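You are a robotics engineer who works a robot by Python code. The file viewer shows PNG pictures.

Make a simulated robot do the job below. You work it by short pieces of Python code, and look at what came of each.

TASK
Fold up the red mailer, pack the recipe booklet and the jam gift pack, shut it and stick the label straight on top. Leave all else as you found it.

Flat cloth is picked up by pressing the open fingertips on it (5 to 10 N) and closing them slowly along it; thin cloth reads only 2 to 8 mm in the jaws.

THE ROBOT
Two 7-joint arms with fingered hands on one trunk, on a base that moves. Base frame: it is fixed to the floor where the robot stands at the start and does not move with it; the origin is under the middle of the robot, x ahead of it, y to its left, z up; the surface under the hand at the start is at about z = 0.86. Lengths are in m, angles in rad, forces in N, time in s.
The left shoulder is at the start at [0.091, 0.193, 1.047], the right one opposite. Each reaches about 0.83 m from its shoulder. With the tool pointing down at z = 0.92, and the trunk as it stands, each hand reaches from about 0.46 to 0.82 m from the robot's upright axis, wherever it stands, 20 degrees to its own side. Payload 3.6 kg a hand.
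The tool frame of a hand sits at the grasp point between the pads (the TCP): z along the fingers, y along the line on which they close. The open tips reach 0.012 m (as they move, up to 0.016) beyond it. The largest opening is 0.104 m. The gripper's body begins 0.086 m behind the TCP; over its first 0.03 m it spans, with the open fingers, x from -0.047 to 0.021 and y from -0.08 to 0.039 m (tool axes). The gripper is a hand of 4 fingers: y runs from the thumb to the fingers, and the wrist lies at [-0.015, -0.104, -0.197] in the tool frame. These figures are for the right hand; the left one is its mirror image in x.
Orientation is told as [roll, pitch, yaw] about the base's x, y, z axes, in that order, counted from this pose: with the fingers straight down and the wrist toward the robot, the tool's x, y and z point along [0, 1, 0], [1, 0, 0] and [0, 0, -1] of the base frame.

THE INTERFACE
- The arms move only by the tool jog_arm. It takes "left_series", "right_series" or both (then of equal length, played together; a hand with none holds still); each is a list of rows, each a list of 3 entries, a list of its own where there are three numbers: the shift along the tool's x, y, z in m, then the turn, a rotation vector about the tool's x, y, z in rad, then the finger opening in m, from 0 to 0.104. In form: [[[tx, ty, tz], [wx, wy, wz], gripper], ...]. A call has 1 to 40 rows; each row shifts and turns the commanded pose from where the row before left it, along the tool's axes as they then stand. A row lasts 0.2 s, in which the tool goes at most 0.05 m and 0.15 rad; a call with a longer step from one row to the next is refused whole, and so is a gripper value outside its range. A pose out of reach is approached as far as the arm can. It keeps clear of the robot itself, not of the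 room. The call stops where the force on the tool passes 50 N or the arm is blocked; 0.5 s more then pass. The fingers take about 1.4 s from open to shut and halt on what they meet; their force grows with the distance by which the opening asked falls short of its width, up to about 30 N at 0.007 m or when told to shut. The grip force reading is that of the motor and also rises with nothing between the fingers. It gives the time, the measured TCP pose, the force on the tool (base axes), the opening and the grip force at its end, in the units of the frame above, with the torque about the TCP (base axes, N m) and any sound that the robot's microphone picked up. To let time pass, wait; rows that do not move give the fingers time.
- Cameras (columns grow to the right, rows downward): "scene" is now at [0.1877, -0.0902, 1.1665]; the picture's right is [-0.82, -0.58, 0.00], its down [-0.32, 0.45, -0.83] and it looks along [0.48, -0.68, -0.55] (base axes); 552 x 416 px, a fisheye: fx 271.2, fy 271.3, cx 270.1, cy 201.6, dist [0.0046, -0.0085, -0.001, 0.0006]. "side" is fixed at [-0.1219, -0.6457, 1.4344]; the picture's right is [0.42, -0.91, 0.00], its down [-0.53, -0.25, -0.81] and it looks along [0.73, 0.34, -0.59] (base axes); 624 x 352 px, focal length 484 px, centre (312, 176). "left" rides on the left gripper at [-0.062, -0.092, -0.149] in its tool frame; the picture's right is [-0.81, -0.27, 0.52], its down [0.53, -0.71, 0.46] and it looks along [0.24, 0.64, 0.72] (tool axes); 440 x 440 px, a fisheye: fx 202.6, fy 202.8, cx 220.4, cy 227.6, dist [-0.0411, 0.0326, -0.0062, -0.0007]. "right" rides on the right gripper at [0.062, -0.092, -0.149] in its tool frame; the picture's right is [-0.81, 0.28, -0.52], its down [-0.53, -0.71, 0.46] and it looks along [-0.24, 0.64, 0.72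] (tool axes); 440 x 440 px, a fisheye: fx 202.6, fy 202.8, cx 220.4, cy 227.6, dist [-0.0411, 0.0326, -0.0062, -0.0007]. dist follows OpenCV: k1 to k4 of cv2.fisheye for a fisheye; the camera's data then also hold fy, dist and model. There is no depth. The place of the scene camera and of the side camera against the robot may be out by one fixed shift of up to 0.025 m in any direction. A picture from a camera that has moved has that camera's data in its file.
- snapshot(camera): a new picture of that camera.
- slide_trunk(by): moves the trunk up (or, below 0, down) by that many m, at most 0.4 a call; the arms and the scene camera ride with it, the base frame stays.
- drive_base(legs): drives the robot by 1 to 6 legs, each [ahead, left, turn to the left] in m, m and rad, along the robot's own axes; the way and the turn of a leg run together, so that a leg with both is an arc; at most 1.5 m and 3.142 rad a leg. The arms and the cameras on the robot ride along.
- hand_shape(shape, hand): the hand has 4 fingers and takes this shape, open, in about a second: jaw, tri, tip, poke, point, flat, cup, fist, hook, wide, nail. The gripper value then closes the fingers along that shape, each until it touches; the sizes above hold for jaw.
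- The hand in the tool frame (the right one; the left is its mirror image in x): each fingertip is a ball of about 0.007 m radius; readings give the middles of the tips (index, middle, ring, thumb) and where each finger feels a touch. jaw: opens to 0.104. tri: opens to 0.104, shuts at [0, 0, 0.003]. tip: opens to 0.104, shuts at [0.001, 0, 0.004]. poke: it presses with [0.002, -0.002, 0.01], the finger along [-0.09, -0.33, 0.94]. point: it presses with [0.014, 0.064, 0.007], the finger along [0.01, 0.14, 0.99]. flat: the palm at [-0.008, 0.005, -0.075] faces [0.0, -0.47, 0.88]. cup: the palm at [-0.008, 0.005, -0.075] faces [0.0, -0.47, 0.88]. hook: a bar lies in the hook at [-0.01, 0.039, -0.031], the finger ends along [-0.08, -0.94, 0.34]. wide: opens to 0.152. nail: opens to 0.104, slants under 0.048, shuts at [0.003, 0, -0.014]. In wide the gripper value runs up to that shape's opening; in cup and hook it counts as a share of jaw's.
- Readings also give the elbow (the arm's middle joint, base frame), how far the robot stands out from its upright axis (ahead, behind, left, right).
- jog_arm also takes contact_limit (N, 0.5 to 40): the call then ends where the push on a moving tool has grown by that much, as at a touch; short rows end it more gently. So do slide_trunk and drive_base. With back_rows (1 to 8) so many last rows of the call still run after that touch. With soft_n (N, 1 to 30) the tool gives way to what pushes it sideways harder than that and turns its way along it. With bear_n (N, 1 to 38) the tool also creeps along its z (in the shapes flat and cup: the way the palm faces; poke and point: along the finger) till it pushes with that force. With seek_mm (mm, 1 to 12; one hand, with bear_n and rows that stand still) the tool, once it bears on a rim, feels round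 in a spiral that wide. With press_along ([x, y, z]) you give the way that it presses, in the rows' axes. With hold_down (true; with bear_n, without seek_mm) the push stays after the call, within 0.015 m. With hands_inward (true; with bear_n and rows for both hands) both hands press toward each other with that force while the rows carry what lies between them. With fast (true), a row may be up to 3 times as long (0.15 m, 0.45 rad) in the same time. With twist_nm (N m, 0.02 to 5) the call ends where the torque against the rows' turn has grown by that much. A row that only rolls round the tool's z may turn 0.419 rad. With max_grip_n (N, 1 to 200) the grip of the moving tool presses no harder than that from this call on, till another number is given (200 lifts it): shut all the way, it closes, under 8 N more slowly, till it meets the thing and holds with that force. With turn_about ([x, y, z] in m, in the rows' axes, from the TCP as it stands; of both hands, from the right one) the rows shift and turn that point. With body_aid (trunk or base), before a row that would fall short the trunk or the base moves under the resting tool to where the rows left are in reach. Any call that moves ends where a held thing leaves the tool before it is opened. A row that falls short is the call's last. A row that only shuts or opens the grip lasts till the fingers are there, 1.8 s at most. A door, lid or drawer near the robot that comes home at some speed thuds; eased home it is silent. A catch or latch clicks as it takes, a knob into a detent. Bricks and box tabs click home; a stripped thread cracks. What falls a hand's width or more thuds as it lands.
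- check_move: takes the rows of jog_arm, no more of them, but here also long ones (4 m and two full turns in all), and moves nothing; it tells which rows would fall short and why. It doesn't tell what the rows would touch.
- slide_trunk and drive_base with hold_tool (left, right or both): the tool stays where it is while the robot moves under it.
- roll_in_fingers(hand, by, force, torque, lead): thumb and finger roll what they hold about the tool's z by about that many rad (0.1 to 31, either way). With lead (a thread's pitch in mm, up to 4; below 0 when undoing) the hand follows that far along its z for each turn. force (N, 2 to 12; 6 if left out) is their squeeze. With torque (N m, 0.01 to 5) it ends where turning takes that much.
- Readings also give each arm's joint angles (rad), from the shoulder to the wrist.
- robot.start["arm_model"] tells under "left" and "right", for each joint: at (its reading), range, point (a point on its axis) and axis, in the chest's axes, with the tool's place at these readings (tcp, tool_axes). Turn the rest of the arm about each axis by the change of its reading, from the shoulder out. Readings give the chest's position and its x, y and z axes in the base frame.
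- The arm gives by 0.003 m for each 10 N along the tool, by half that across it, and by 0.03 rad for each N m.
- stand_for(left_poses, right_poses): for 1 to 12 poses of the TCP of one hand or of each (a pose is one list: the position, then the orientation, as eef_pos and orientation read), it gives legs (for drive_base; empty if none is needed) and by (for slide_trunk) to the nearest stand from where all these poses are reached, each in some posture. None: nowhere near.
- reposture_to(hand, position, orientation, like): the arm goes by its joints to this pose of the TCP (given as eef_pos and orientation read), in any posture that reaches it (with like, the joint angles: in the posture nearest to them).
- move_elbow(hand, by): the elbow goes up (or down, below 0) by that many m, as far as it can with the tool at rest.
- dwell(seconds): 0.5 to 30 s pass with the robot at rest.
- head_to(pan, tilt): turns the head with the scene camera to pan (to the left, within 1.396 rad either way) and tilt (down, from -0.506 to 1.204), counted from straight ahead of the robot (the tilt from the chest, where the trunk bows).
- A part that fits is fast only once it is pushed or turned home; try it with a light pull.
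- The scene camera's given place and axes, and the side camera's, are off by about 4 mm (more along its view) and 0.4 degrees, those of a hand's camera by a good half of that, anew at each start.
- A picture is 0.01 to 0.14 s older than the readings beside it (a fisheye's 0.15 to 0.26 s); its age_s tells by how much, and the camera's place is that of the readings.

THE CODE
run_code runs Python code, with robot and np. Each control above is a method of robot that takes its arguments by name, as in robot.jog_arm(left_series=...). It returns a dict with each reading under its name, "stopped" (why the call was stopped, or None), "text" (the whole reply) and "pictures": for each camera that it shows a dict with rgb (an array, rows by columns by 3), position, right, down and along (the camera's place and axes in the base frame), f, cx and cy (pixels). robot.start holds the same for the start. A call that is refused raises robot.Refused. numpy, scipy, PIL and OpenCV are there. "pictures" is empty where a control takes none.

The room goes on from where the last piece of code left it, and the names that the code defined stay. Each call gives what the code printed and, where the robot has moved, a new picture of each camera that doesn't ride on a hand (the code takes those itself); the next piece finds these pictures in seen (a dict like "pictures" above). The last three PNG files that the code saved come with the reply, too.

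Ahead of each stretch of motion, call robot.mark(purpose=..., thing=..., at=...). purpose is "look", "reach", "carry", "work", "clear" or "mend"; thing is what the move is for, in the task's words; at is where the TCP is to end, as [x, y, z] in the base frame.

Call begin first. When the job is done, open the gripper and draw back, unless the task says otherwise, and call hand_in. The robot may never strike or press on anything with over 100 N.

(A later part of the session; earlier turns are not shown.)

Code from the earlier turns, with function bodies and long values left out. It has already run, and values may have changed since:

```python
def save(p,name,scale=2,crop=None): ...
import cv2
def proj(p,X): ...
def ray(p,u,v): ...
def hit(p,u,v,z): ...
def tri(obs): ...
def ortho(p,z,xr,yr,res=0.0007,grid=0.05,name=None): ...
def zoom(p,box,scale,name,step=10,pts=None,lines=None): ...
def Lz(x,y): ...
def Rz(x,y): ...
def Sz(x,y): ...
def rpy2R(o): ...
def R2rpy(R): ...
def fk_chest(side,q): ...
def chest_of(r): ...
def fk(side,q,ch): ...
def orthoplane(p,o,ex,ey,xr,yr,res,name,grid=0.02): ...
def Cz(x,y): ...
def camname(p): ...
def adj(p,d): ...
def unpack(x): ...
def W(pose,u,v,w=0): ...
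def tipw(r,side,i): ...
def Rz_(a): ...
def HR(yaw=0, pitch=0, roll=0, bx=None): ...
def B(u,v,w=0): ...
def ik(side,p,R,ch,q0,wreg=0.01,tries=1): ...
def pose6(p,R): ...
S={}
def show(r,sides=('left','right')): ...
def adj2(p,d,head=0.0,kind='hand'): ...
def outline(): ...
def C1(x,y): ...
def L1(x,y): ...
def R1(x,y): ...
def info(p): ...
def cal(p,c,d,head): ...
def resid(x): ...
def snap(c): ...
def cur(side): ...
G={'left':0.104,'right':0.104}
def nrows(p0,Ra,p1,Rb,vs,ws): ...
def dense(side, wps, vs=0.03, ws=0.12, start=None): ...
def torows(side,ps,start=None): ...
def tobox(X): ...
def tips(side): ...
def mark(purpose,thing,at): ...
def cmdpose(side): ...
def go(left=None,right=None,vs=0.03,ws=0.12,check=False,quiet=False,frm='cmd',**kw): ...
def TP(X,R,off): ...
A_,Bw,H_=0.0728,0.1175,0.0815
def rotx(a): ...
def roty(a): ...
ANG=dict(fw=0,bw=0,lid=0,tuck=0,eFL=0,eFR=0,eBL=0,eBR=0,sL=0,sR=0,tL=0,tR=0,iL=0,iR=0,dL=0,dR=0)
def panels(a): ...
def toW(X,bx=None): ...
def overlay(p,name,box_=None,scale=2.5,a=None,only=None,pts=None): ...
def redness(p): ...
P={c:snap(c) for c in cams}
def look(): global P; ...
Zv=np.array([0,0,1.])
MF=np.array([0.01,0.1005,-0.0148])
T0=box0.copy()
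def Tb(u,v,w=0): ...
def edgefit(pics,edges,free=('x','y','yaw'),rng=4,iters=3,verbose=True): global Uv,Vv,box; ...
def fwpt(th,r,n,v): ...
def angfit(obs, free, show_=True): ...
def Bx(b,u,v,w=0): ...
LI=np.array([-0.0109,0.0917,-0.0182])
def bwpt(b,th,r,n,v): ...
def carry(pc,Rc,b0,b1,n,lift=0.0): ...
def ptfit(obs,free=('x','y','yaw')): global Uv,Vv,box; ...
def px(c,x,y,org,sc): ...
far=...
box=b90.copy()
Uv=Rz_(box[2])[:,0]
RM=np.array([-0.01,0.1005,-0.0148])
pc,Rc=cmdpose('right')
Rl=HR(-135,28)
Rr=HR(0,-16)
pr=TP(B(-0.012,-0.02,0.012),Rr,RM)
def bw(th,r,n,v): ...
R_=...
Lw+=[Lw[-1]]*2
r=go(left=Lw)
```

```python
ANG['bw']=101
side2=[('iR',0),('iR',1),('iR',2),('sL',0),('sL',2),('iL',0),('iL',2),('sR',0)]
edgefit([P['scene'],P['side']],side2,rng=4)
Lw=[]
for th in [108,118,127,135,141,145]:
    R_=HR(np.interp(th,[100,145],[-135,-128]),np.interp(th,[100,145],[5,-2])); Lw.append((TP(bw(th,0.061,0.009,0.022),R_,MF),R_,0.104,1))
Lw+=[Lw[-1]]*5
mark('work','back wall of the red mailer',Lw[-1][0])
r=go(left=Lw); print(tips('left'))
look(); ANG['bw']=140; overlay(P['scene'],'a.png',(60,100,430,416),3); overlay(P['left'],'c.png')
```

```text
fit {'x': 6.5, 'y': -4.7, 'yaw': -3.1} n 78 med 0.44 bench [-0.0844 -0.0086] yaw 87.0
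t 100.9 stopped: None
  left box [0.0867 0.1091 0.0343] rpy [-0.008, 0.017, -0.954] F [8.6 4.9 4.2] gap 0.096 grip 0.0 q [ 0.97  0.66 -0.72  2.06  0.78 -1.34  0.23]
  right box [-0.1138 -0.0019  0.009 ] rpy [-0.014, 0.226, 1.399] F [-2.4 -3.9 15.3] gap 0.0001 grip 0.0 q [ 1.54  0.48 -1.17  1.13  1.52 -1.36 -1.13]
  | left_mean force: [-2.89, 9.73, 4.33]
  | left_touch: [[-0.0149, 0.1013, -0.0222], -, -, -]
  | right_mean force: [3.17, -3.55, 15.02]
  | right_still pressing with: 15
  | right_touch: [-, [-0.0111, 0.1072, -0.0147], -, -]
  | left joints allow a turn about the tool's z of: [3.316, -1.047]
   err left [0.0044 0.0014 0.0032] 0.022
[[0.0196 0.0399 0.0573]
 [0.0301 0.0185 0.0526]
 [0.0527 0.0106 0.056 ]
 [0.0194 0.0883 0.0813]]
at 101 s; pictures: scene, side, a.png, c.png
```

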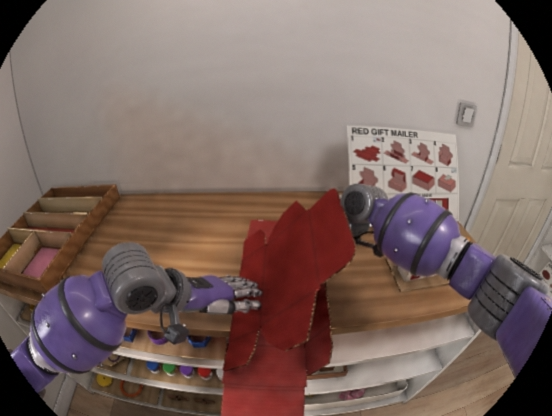

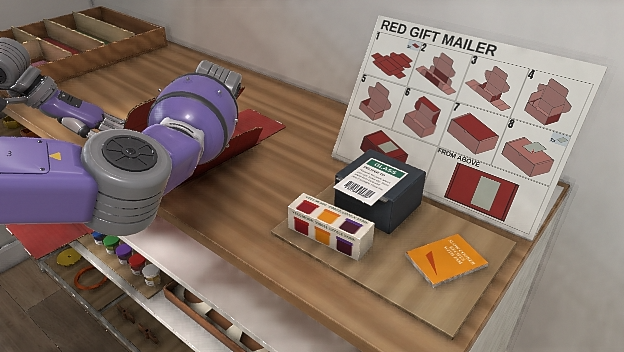

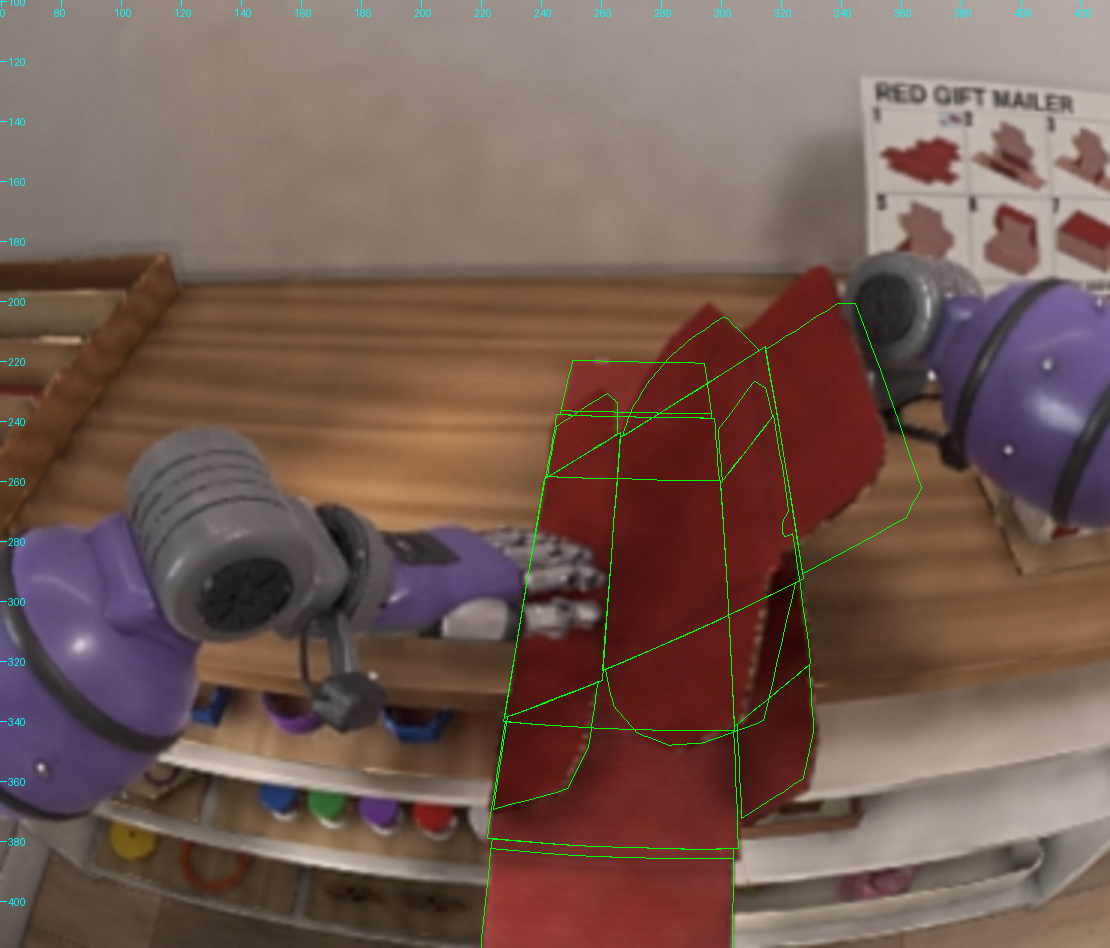

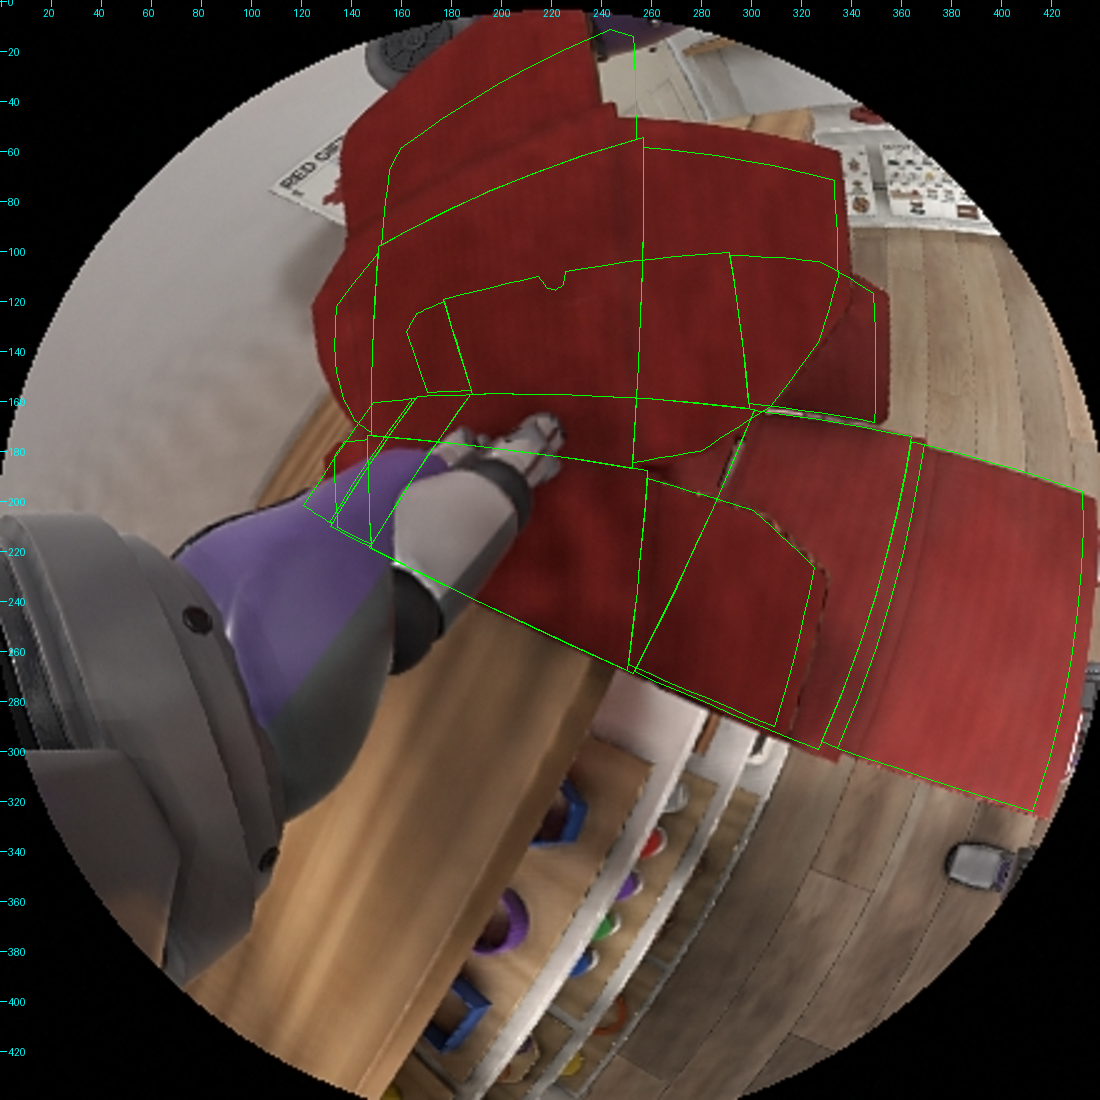

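```python
r=robot.dwell(seconds=4); show(r)
Lw=[]
for th in [135,120,103,86,72,62]:
    R_=HR(np.interp(th,[100,145],[-135,-128]),np.interp(th,[60,100,145],[14,5,-2])); Lw.append((TP(bw(th,0.058,0.014,0.035),R_,MF),R_,0.104,1))
Lw+=[Lw[-1]]*2
mark('clear','back wall of the red mailer',Lw[-1][0])
r=go(left=Lw); print(tips('left'))
look(); ANG['bw']=70;  edgefit([P['scene'],P['side']],side2,rng=4); overlay(P['scene'],'a.png',(60,100,430,416),3); overlay(P['right'],'c.png'); overlay(P['side'],'b.png',(0,0,330,300),3)
```

```text
t 105.1 stopped: None
  left box [0.0829 0.1074 0.0371] rpy [-0.014, 0.011, -0.953] F [ 3.6 -0.7  6.4] gap 0.0002 grip 0.0 q [ 0.98  0.65 -0.72  2.06  0.78 -1.33  0.23]
  right box [-0.1137 -0.0019  0.008 ] rpy [-0.013, 0.225, 1.399] F [-1.1 -3.6 14.4] gap 0.0001 grip 0.1 q [ 1.54  0.48 -1.17  1.13  1.52 -1.36 -1.13]
  | left_mean force: [0.51, 6.13, 3.46]
  | left_touch: [[-0.0157, 0.105, -0.0258], -, -, -]
  | right_mean force: [2.67, -3.16, 15.02]
  | right_still pressing with: 15
  | right_touch: [-, [-0.0108, 0.1065, -0.0164], -, -]
t 107.0 stopped: None
  left box [0.1708 0.1075 0.0084] rpy [0.002, -0.236, -1.085] F [0.4 0.2 0.9] gap 0.0002 grip 0.1 q [ 0.67  0.96 -0.52  1.98  1.18 -0.77 -0.28]
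  right box [-0.1136 -0.0021  0.0081] rpy [-0.013, 0.225, 1.401] F [-2.  -2.7 14.8] gap 0.0001 grip 0.1 q [ 1.54  0.48 -1.17  1.13  1.52 -1.36 -1.13]
  | left_mean force: [0.38, 0.14, -0.06]
  | right_mean force: [2.84, -2.58, 14.54]
  | right_still pressing with: 15
  | right_touch: [-, [-0.0101, 0.1073, -0.0159], -, -]
  | left joints allow a turn about the tool's z of: [3.142, -2.443]
   err left [-0.0011 -0.0013  0.0017] 0.002
[[0.1006 0.0544 0.0551]
 [0.1084 0.0308 0.0528]
 [0.1303 0.0206 0.0544]
 [0.1106 0.1055 0.0679]]
fit {'x': -3.3, 'y': -0.5, 'yaw': 0.3} n 77 med 0.32 bench [-0.0875 -0.0099] yaw 87.2
at 107 s; pictures: scene, side, a.png, c.png, b.png
```

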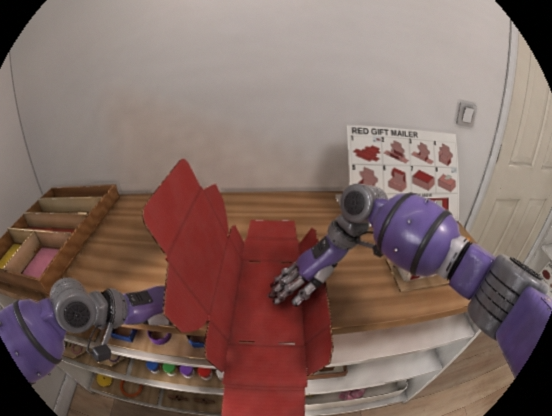

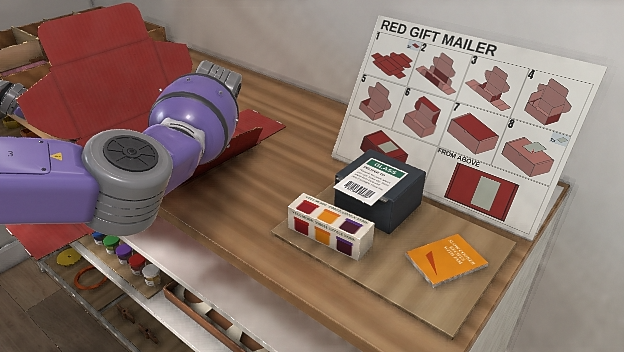

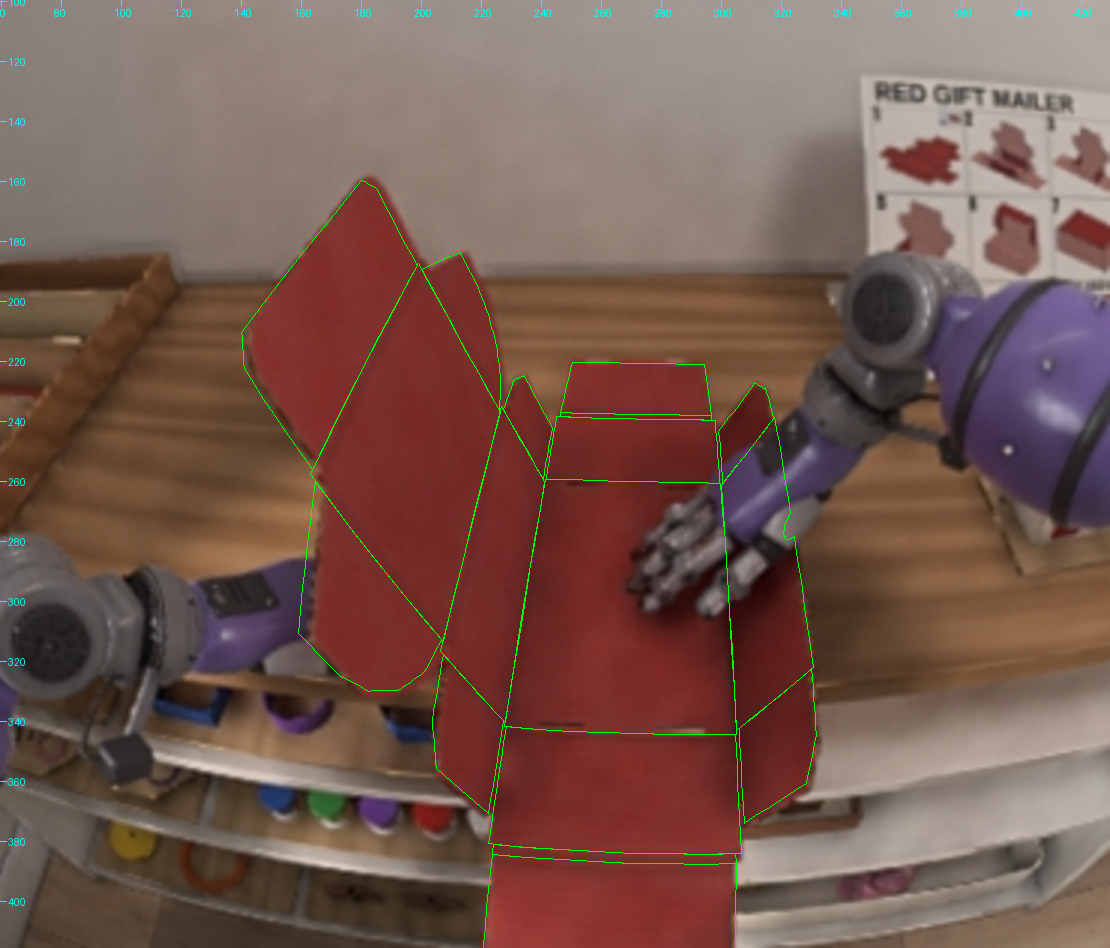

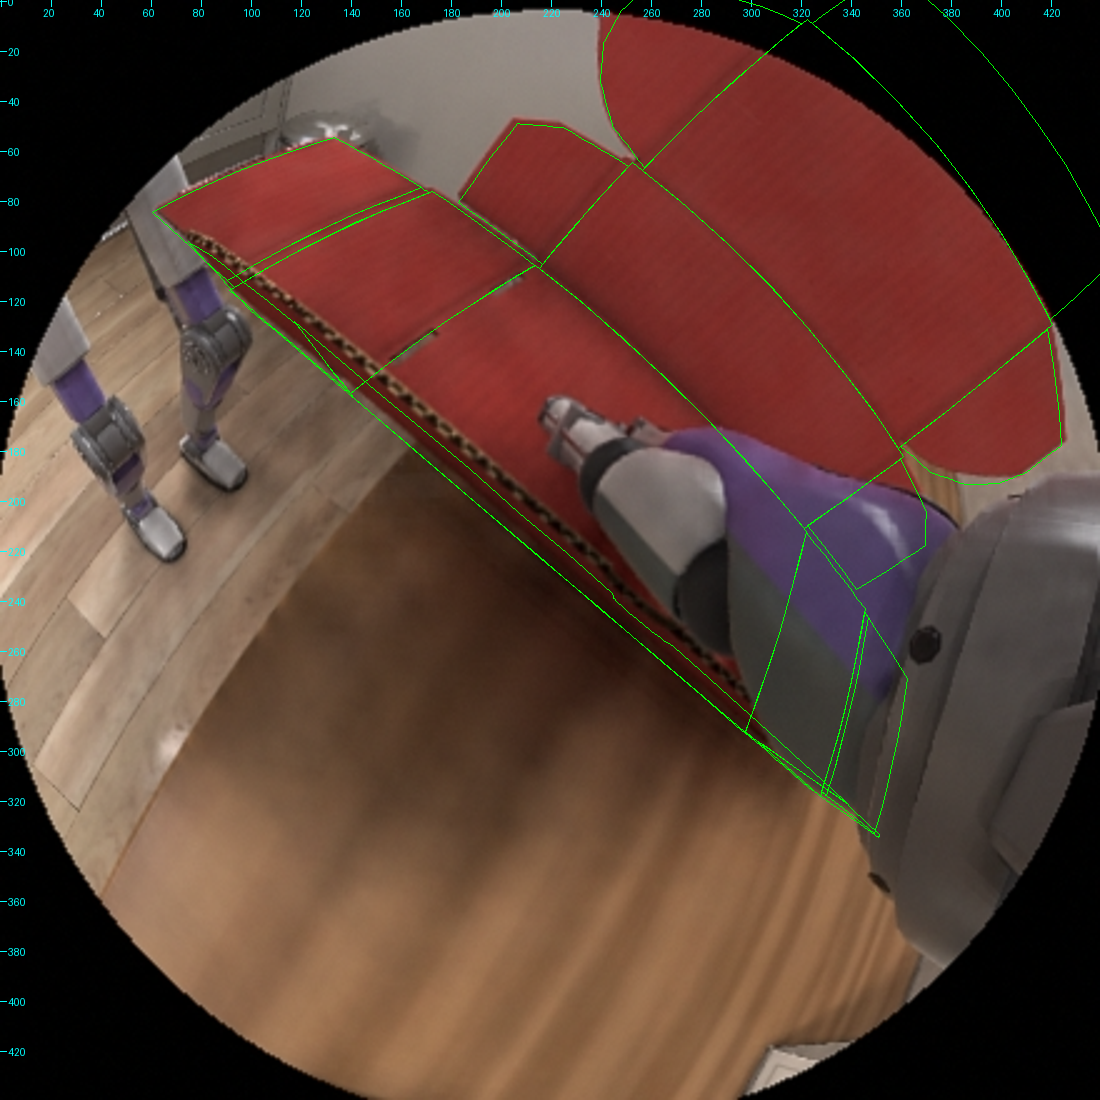

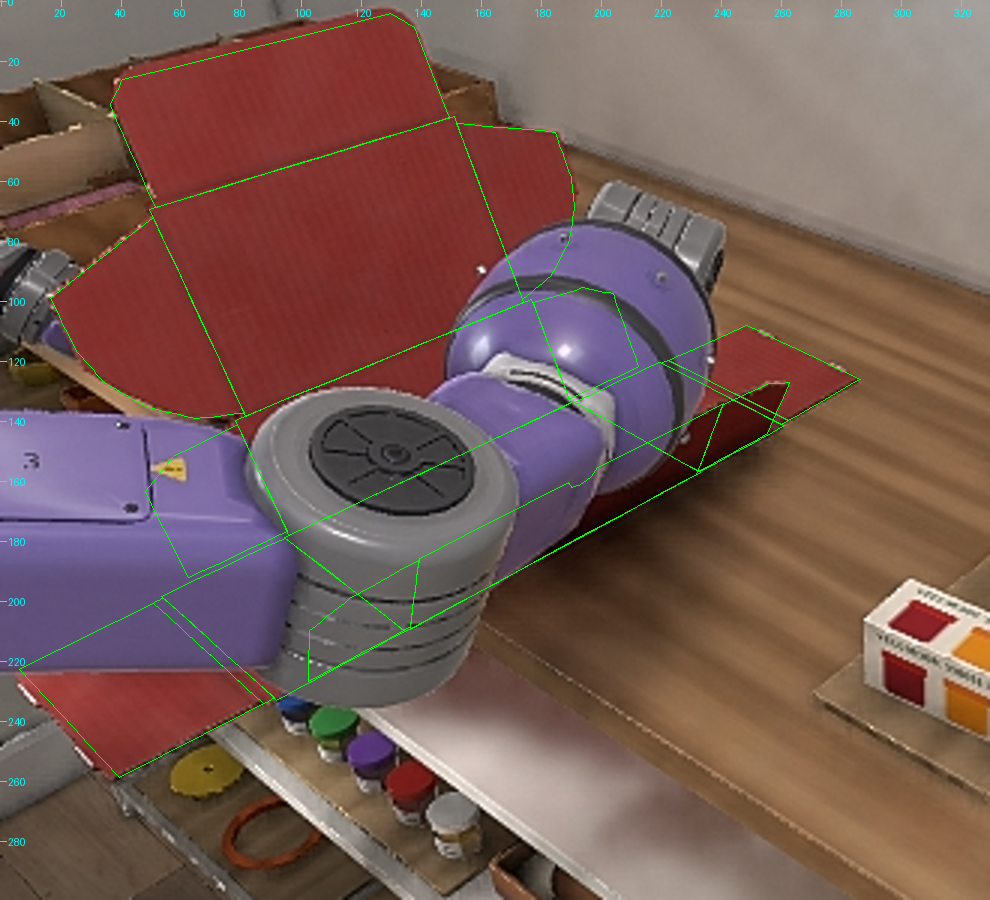

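```python
ANG['bw']=70.5; ANG['fw']=64
FLAT=np.array([[-0.0109,0.0917,-0.0182],[0.01,0.1005,-0.0148],[0.0314,0.0962,-0.0215],[-0.0472,0.0524,-0.044]])
def jawtips(g): 
    h=g/2+0.0075; return np.array([[-0.006,h,0.004],[0.011,h,0.004],[0.028,h,0.0],[0,-h,0.0025]])
def spheres(side,shape,g=0.104,T=None):
    if T is None: T=FLAT if shape=='flat' else jawtips(g)
    out=[]
    def cap(n,a,b,ra,rb,k=4):
        for t in np.linspace(0,1,k): out.append((n,np.array(a)+(np.array(b)-np.array(a))*t,ra+(rb-ra)*t))
    for i,(n,x) in enumerate([('index',-0.008),('middle',0.011),('ring',0.030)]):
        m=np.array([x,0.028,-0.078]); t=T[i]; d=t-m; L=np.linalg.norm(d); b=np.sqrt(max(0,0.047**2-(L/2)**2))
        pip=(m+t)/2+b*np.array([0,d[2],-d[1]])/np.hypot(d[1],d[2])
        cap(n,t,pip,0.0078,0.009); cap(n+'P',pip,m,0.009,0.010)
    tb=np.array([-0.008,-0.026,-0.09]); t=T[3]; mid=tb+(t-tb)*0.35
    if shape!='flat': mid=np.array([-0.005,min(-0.034,(-0.026*0.6+t[1]*0.4)-0.006),-0.058])
    cap('thumb',t,mid,0.008,0.011,5); cap('thumbB',mid,tb,0.013,0.018,3)
    for x in (-0.003,0.028): cap('palm',[x,0.025,-0.085],[x*0.8,-0.04,-0.125],0.014,0.022)
    out+=[('flange',np.array([0.015,-0.06,-0.14]),0.038),('wrist',np.array([0.015,-0.104,-0.197]),0.05),('cam',np.array([-0.07,-0.097,-0.155]),0.02)]
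    sg=np.array([1 if side=='left' else -1,1,1])
    return [o[0] for o in out],np.array([o[1]*sg for o in out]),np.array([o[2] for o in out])
def polydist(X,v):
    n=np.cross(v[1]-v[0],v[2]-v[1]); n/=np.linalg.norm(n); h=(X-v[0])@n
    e1=(v[1]-v[0])/np.linalg.norm(v[1]-v[0]); e2=np.cross(n,e1)
    poly=np.stack([(v-v[0])@e1,(v-v[0])@e2],1).astype(np.float32)*1000
    d=np.array([cv2.pointPolygonTest(poly,(float((x-v[0])@e1*1000),float((x-v[0])@e2*1000)),True) for x in X])/1000
    return np.hypot(h,np.minimum(d,0))
def hs(side,p,R,shape,g=0.104,T=None):
    n,X,rad=spheres(side,shape,g,T); return n,p+X@R.T,rad
def clear(side,p,R,shape,g=0.104,a=None,other=None,lim=0.004,T=None,b=None):
    b=box if b is None else b
    n,Xw,rad=hs(side,p,R,shape,g,T); X=(Xw-Bx(b,0,0))@Rz_(b[2]); aa=dict(ANG); aa.update(a or {}); s=[]
    for k,v in panels(aa).items():
        d=polydist(X,v)-rad-0.001; i=d.argmin()
        if d[i]<lim: s.append('%s:%s %.0f'%(k,n[i],d[i]*1000))
    Xt=(Xw-Tb(0,0))@Rz_(T0[2]); d=np.hypot(np.maximum(0,-0.172-Xt[:,0]),np.maximum(0,Xw[:,2]-0.861))-rad; i=d.argmin()
    if d[i]<lim: s.append('BENCH:%s %.0f'%(n[i],d[i]*1000))
    if other is not None:
        n2,X2,r2=other; D=np.linalg.norm(Xw[:,None]-X2[None],axis=2)-rad[:,None]-r2[None]; i,j=np.unravel_index(D.argmin(),D.shape)
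        if D[i,j]<0.02: s.append('HAND:%s-%s %.0f'%(n[i],n2[j],D[i,j]*1000))
    return '; '.join(s)
def earpt(which,phi,r,d,n,wall=None,b=None):
    b=box if b is None else b
    su=1 if which[1]=='B' else -1; sv=1 if which[2]=='L' else -1
    th=np.radians(ANG['bw' if su>0 else 'fw'] if wall is None else wall); ph=np.radians(phi)
    er=np.array([su*np.cos(th),0,np.sin(th)]); en=np.array([-su*np.sin(th),0,np.cos(th)]); ev=np.array([0,sv,0.])
    X=np.array([su*A_,sv*0.1145,0])+r*er+d*(np.cos(ph)*ev+np.sin(ph)*en)+n*(np.sin(ph)*ev-np.cos(ph)*en)
    return toW(X,b),Rz_(b[2])@(np.sin(ph)*ev-np.cos(ph)*en)
def earpose(side,which,phi,R_,r=0.032,d=0.05,n=0.009,T=FLAT,use=(0,1,2)):
    # the fingertip that leads toward the ear goes to the point
    X,m=earpt(which,phi,r,d,n); sg=np.array([1 if side=='left' else -1,1,1]); Tt=T[list(use)]*sg
    w=np.exp(-(Tt@R_.T@m)/0.004); w/=w.sum(); off=w@Tt
    p=TP(X,R_,off); p=p+m*((R_@off)@m-(Tt@R_.T@m).min())
    return p
oth=hs('right',*cur('right'),'flat')
Lw=[(TP(B(0.115,0.115,0.04),HR(-132,12),MF),HR(-132,12),0.104,3)]
print(clear('left',*Lw[0][:2],'flat'))
for phi in [-8,15,38,60,80,100,117,131,141]:
    R_=HR(np.interp(phi,[0,60,141],[-130,-118,-100]),np.interp(phi,[0,60,141],[8,2,-4]))
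    p=earpose('left','eBL',phi,R_); Lw.append((p,R_,0.104,2 if phi<0 else 1))
    print(phi,tobox(p+R_@MF).round(3),clear('left',p,R_,'flat',a={'eBL':max(phi,0)},other=oth))
c=go(left=Lw,check=True)
```

```text
-8 [0.109 0.143 0.023] 
15 [0.089 0.149 0.029] eBL:index 0
38 [0.066 0.153 0.036] eBL:middle 0
60 [0.043 0.149 0.041] eBL:middle 0
80 [0.027 0.135 0.042] eBL:ring 0
100 [0.018 0.118 0.042] eBL:ring 0
117 [0.017 0.102 0.04 ] eBL:ring 0
131 [0.021 0.09  0.038] eBL:ring 0
141 [0.026 0.082 0.036] eBL:ring 0
13 rows: left hand would fall short: row 7, 8 (row 7: joint 4 at its end (1 is at the shoulder); short by 0.015 m and 0.035 rad; another posture of the arm reaches the last pose; with body_aid the robot looks for a place from which the rows are in reach)
left
at 107 s; pictures: scene, side
```

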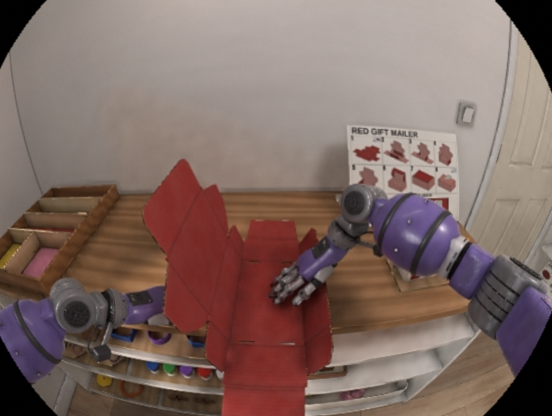

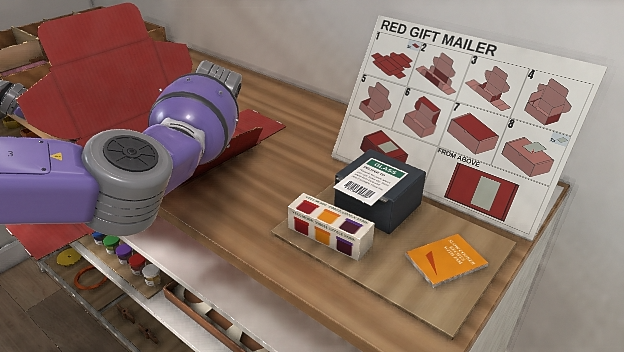

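```python
Lw=[(TP(B(0.115,0.115,0.035),HR(-135,14),MF),HR(-135,14),0.104,3)]
print(clear('left',*Lw[0][:2],'flat'))
for phi in [-8,15,38,60,80,100,117,131,141]:
    R_=HR(np.interp(phi,[0,60,141],[-135,-127,-107]),np.interp(phi,[0,60,141],[14,12,6]))
    p=earpose('left','eBL',phi,R_,r=0.03); Lw.append((p,R_,0.104,2 if phi<0 else 1))
    print(phi,tobox(p+R_@MF).round(3),clear('left',p,R_,'flat',a={'eBL':max(phi,0)},other=oth))
Lw+=[Lw[-1]]*2
c=go(left=Lw,check=True)
if 'every row' in c['text']:
    mark('work','ear of the red mailer',Lw[-1][0])
    r=go(left=Lw); print(tips('left'))
    look(); ANG['eBL']=135; overlay(P['scene'],'a.png',(140,200,400,416),4); overlay(P['right'],'c.png')
```

```text
-8 [0.106 0.143 0.022] 
15 [0.086 0.151 0.028] eBL:index 0
38 [0.062 0.157 0.035] eBL:middle 0
60 [0.039 0.151 0.039] eBL:middle 0
80 [0.023 0.138 0.04 ] eBL:ring 0
100 [0.016 0.12  0.04 ] eBL:ring 0
117 [0.016 0.104 0.039] eBL:ring 0
131 [0.02  0.091 0.037] eBL:ring 0
141 [0.025 0.083 0.035] eBL:ring 0
15 rows: every row is in reach
left 
t 110.4 stopped: None
  left box [0.0446 0.1857 0.0133] rpy [-0.009, -0.13, -0.591] F [ 6.1 13.8  2.5] gap 0.0002 grip 0.1 q [ 0.43  0.34 -0.6   2.39  0.02 -1.47  0.41]
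  right box [-0.1147 -0.0048  0.0102] rpy [-0.015, 0.226, 1.39] F [-3.7 -6.  14.5] gap 0.0001 grip 0.1 q [ 1.55  0.48 -1.17  1.13  1.51 -1.36 -1.12]
  | left_mean force: [-13.35, 9.72, 3.29]
  | left_touch: [[-0.0144, 0.1059, -0.0253], [0.008, 0.1158, -0.0216], -, -]
  | right_mean force: [4.59, -5.88, 14.87]
  | right_still pressing with: 15
  | right_touch: [-, [-0.0089, 0.1081, -0.016], -, -]
  | left joints allow a turn about the tool's z of: [4.538, -1.222]
   err left [0.0005 0.0057 0.0034] 0.027
[[ 0.0072  0.1003  0.052 ]
 [ 0.0256  0.0826  0.0473]
 [ 0.0488  0.0856  0.0492]
 [-0.0089  0.1496  0.0682]]
at 110 s; pictures: scene, side, a.png, c.png
```

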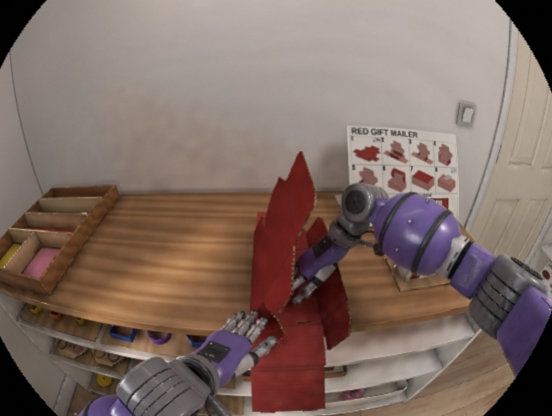

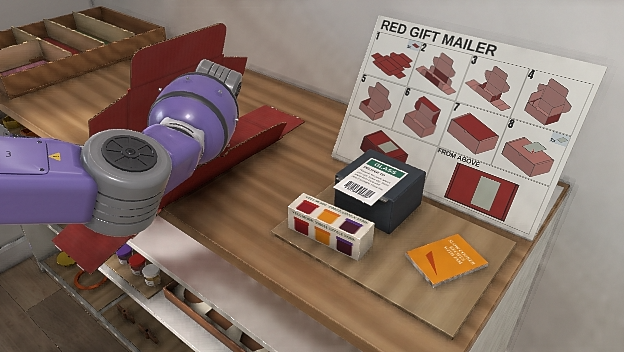

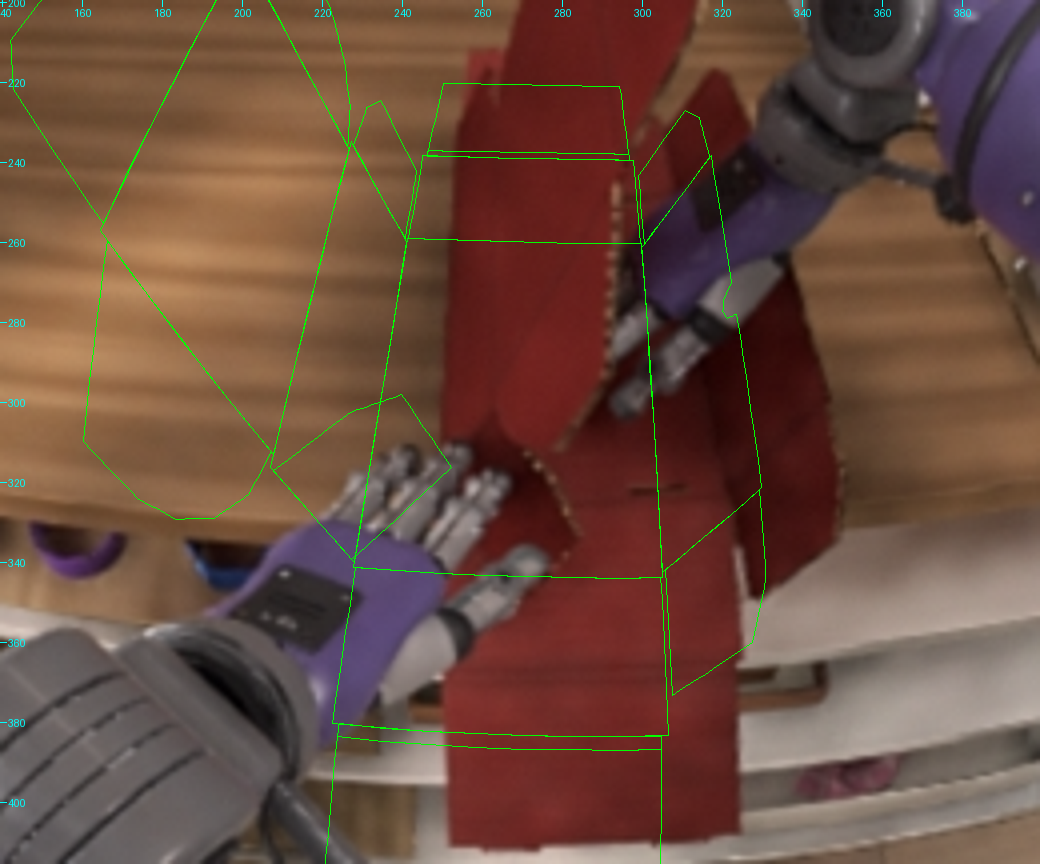

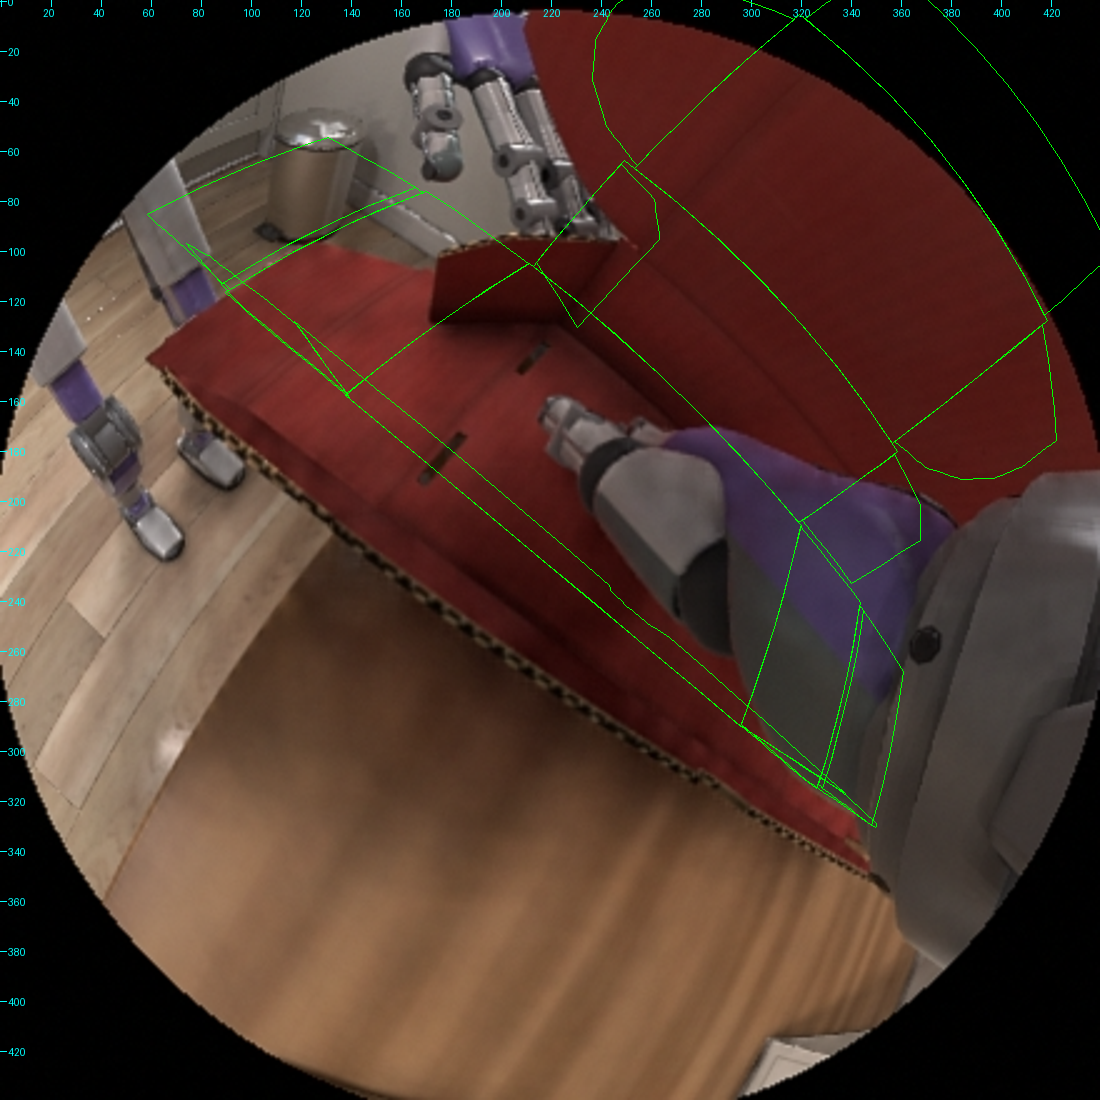

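```python
o=(140,200); sc=4
ANG.update(bw=108,eBL=35)
ptfit([(P['scene'],'iL',1,*px(0,741,832,o,sc)),(P['scene'],'iL',2,*px(0,449,846,o,sc)),(P['scene'],'iR',2,*px(0,470,50,o,sc)),(P['side'],'iR',1,304,119.5)])
edgefit([P['scene'],P['side']],side2,rng=3)
ptfit([(P['right'],'eBL',1,430/2.5,320/2.5),(P['right'],'eBL',2,440/2.5,255/2.5),(P['scene'],'eBL',2,*px(0,578,530,o,sc)),(P['scene'],'tuck',3,301,153),(P['side'],'tuck',3,131,62)],free=('bw','eBL','lid'))
print(tips('left'),tips('right'))
overlay(P['scene'],'a.png',(140,130,400,416),4); overlay(P['right'],'c.png'); overlay(P['left'],'b.png')
```

```text
{} res [ 5.4 -0.6 -2.9 -0.6  0.1  2.2 -0.6  2.6] bench [-0.052  -0.0421] yaw 89.7
fit {'x': 7.8, 'y': -4.1, 'yaw': 0.7} n 57 med 0.28 bench [-0.0435 -0.0441] yaw 90.1
{'bw': 108.0, 'eBL': 37.7, 'lid': -1.7} res [ -1.4   2.    0.   -0.1  -2.7   1.4   0.7  39.5  -0.9 -15.1] bench [-0.0435 -0.0441] yaw 90.1
[[0.0468 0.1437 0.052 ]
 [0.0643 0.125  0.0473]
 [0.0875 0.1269 0.0492]
 [0.0333 0.1938 0.0682]] [[ 0.0181  0.0625  0.0116]
 [ 0.0289  0.0433  0.0059]
 [ 0.0217  0.0208  0.0125]
 [-0.0181  0.0909  0.0425]]
at 110 s; pictures: a.png, c.png, b.png
```

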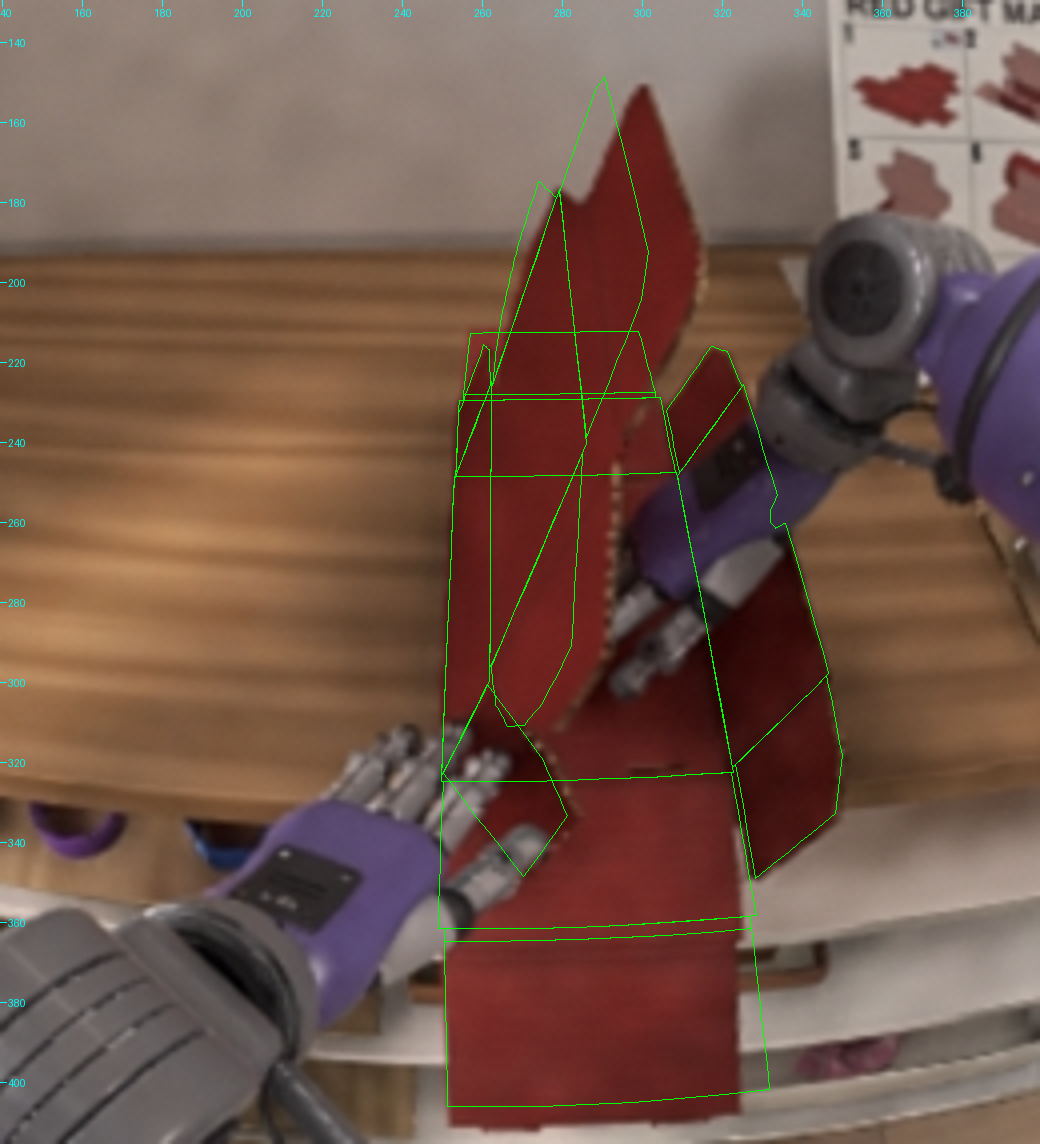

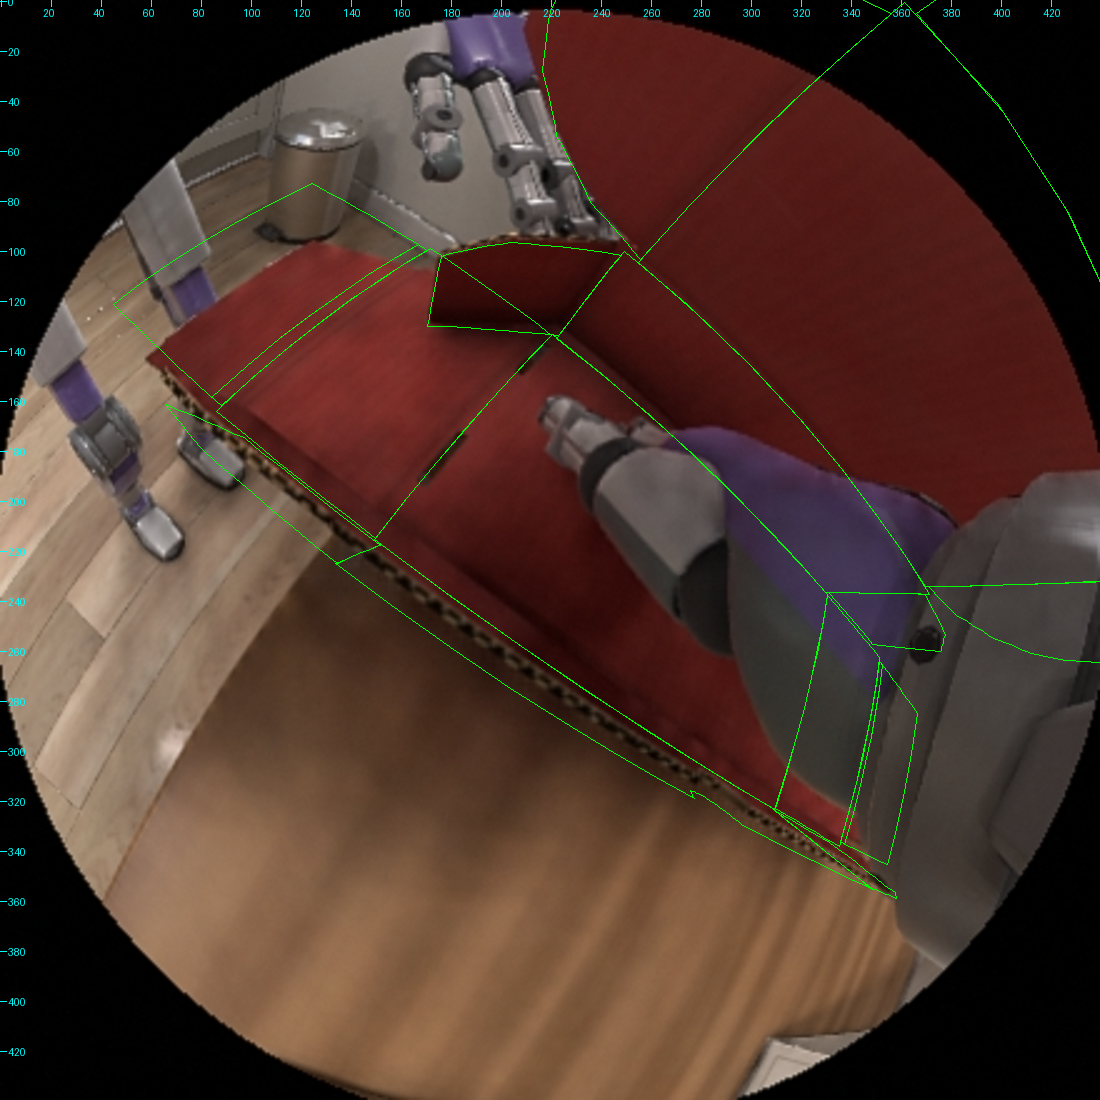

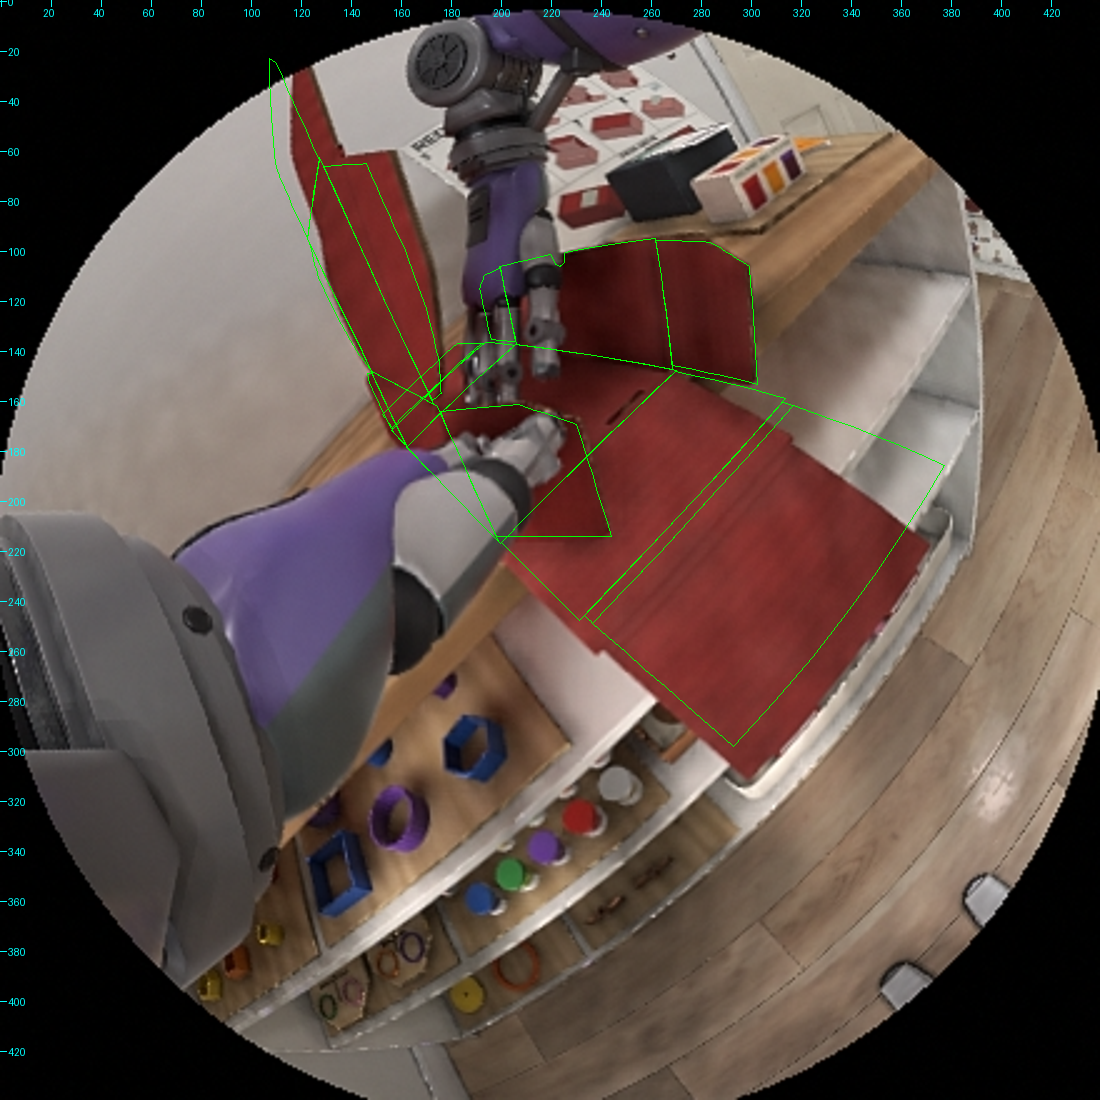

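```python
b35=np.array([*Tb(-0.08,0.0)[:2],T0[2]+np.radians(35),T0[3]])
pcl,Rcl=cmdpose('left'); pcr,Rcr=cmdpose('right')
R1_=HR(-135,14); R2_=HR(-110,10,0,b35)
Lw=[(TP(B(0.10,0.15,0.04),HR(-122,12),MF),HR(-122,12),0.104,2),(TP(B(0.17,0.16,0.045),HR(-142,14),MF),HR(-142,14),0.104,3),(TP(Bx(b35,0.15,0.30,0.055),R2_,MF),R2_,0.104,7)]
for w in Lw[:2]: print(clear('left',w[0],w[1],'flat',a={'bw':70,'eBL':10}))
c=go(left=Lw,check=True)
if 'every row' in c['text']:
    mark('mend','red mailer',Lw[-1][0])
    r=go(left=Lw,quiet=True)
    ANG.update(bw=70,eBL=10,lid=0)
    look(); edgefit([P['scene'],P['side']],side2,rng=3)
    Rr=HR(0,5); p1=B(-0.10,-0.03,0.115)
    mark('reach','front wall of the red mailer',fwpt(64,0.065,0.001,-0.05))
    r=go(right=[(pcr+Zv*0.05-Uv*0.01,Rcr,0.104,2),(p1,Rr,0.104,4)],quiet=True)
    r=robot.hand_shape(shape='jaw',hand='right'); S['r']=r; G['right']=0.104
    look(); edgefit([P['scene'],P['side']],side2,rng=3)
    overlay(P['scene'],'a.png',(140,130,400,416),4); overlay(P['right'],'c.png'); overlay(P['left'],'b.png')
```

```text
eBL:index 0

12 rows: every row is in reach
left 
   err left [-0.0028 -0.0037  0.0008] 0.007
fit {'x': 1.3, 'y': 1.7, 'yaw': -0.5} n 84 med 0.35 bench [-0.0426 -0.0422] yaw 89.8
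   err right [ 0.0018 -0.     -0.0025] 0.006
fit {'x': -6.1, 'y': -7.6, 'yaw': 3.2} n 94 med 0.34 bench [-0.0467 -0.051 ] yaw 91.7
at 117 s; pictures: scene, side, a.png, c.png, b.png
```

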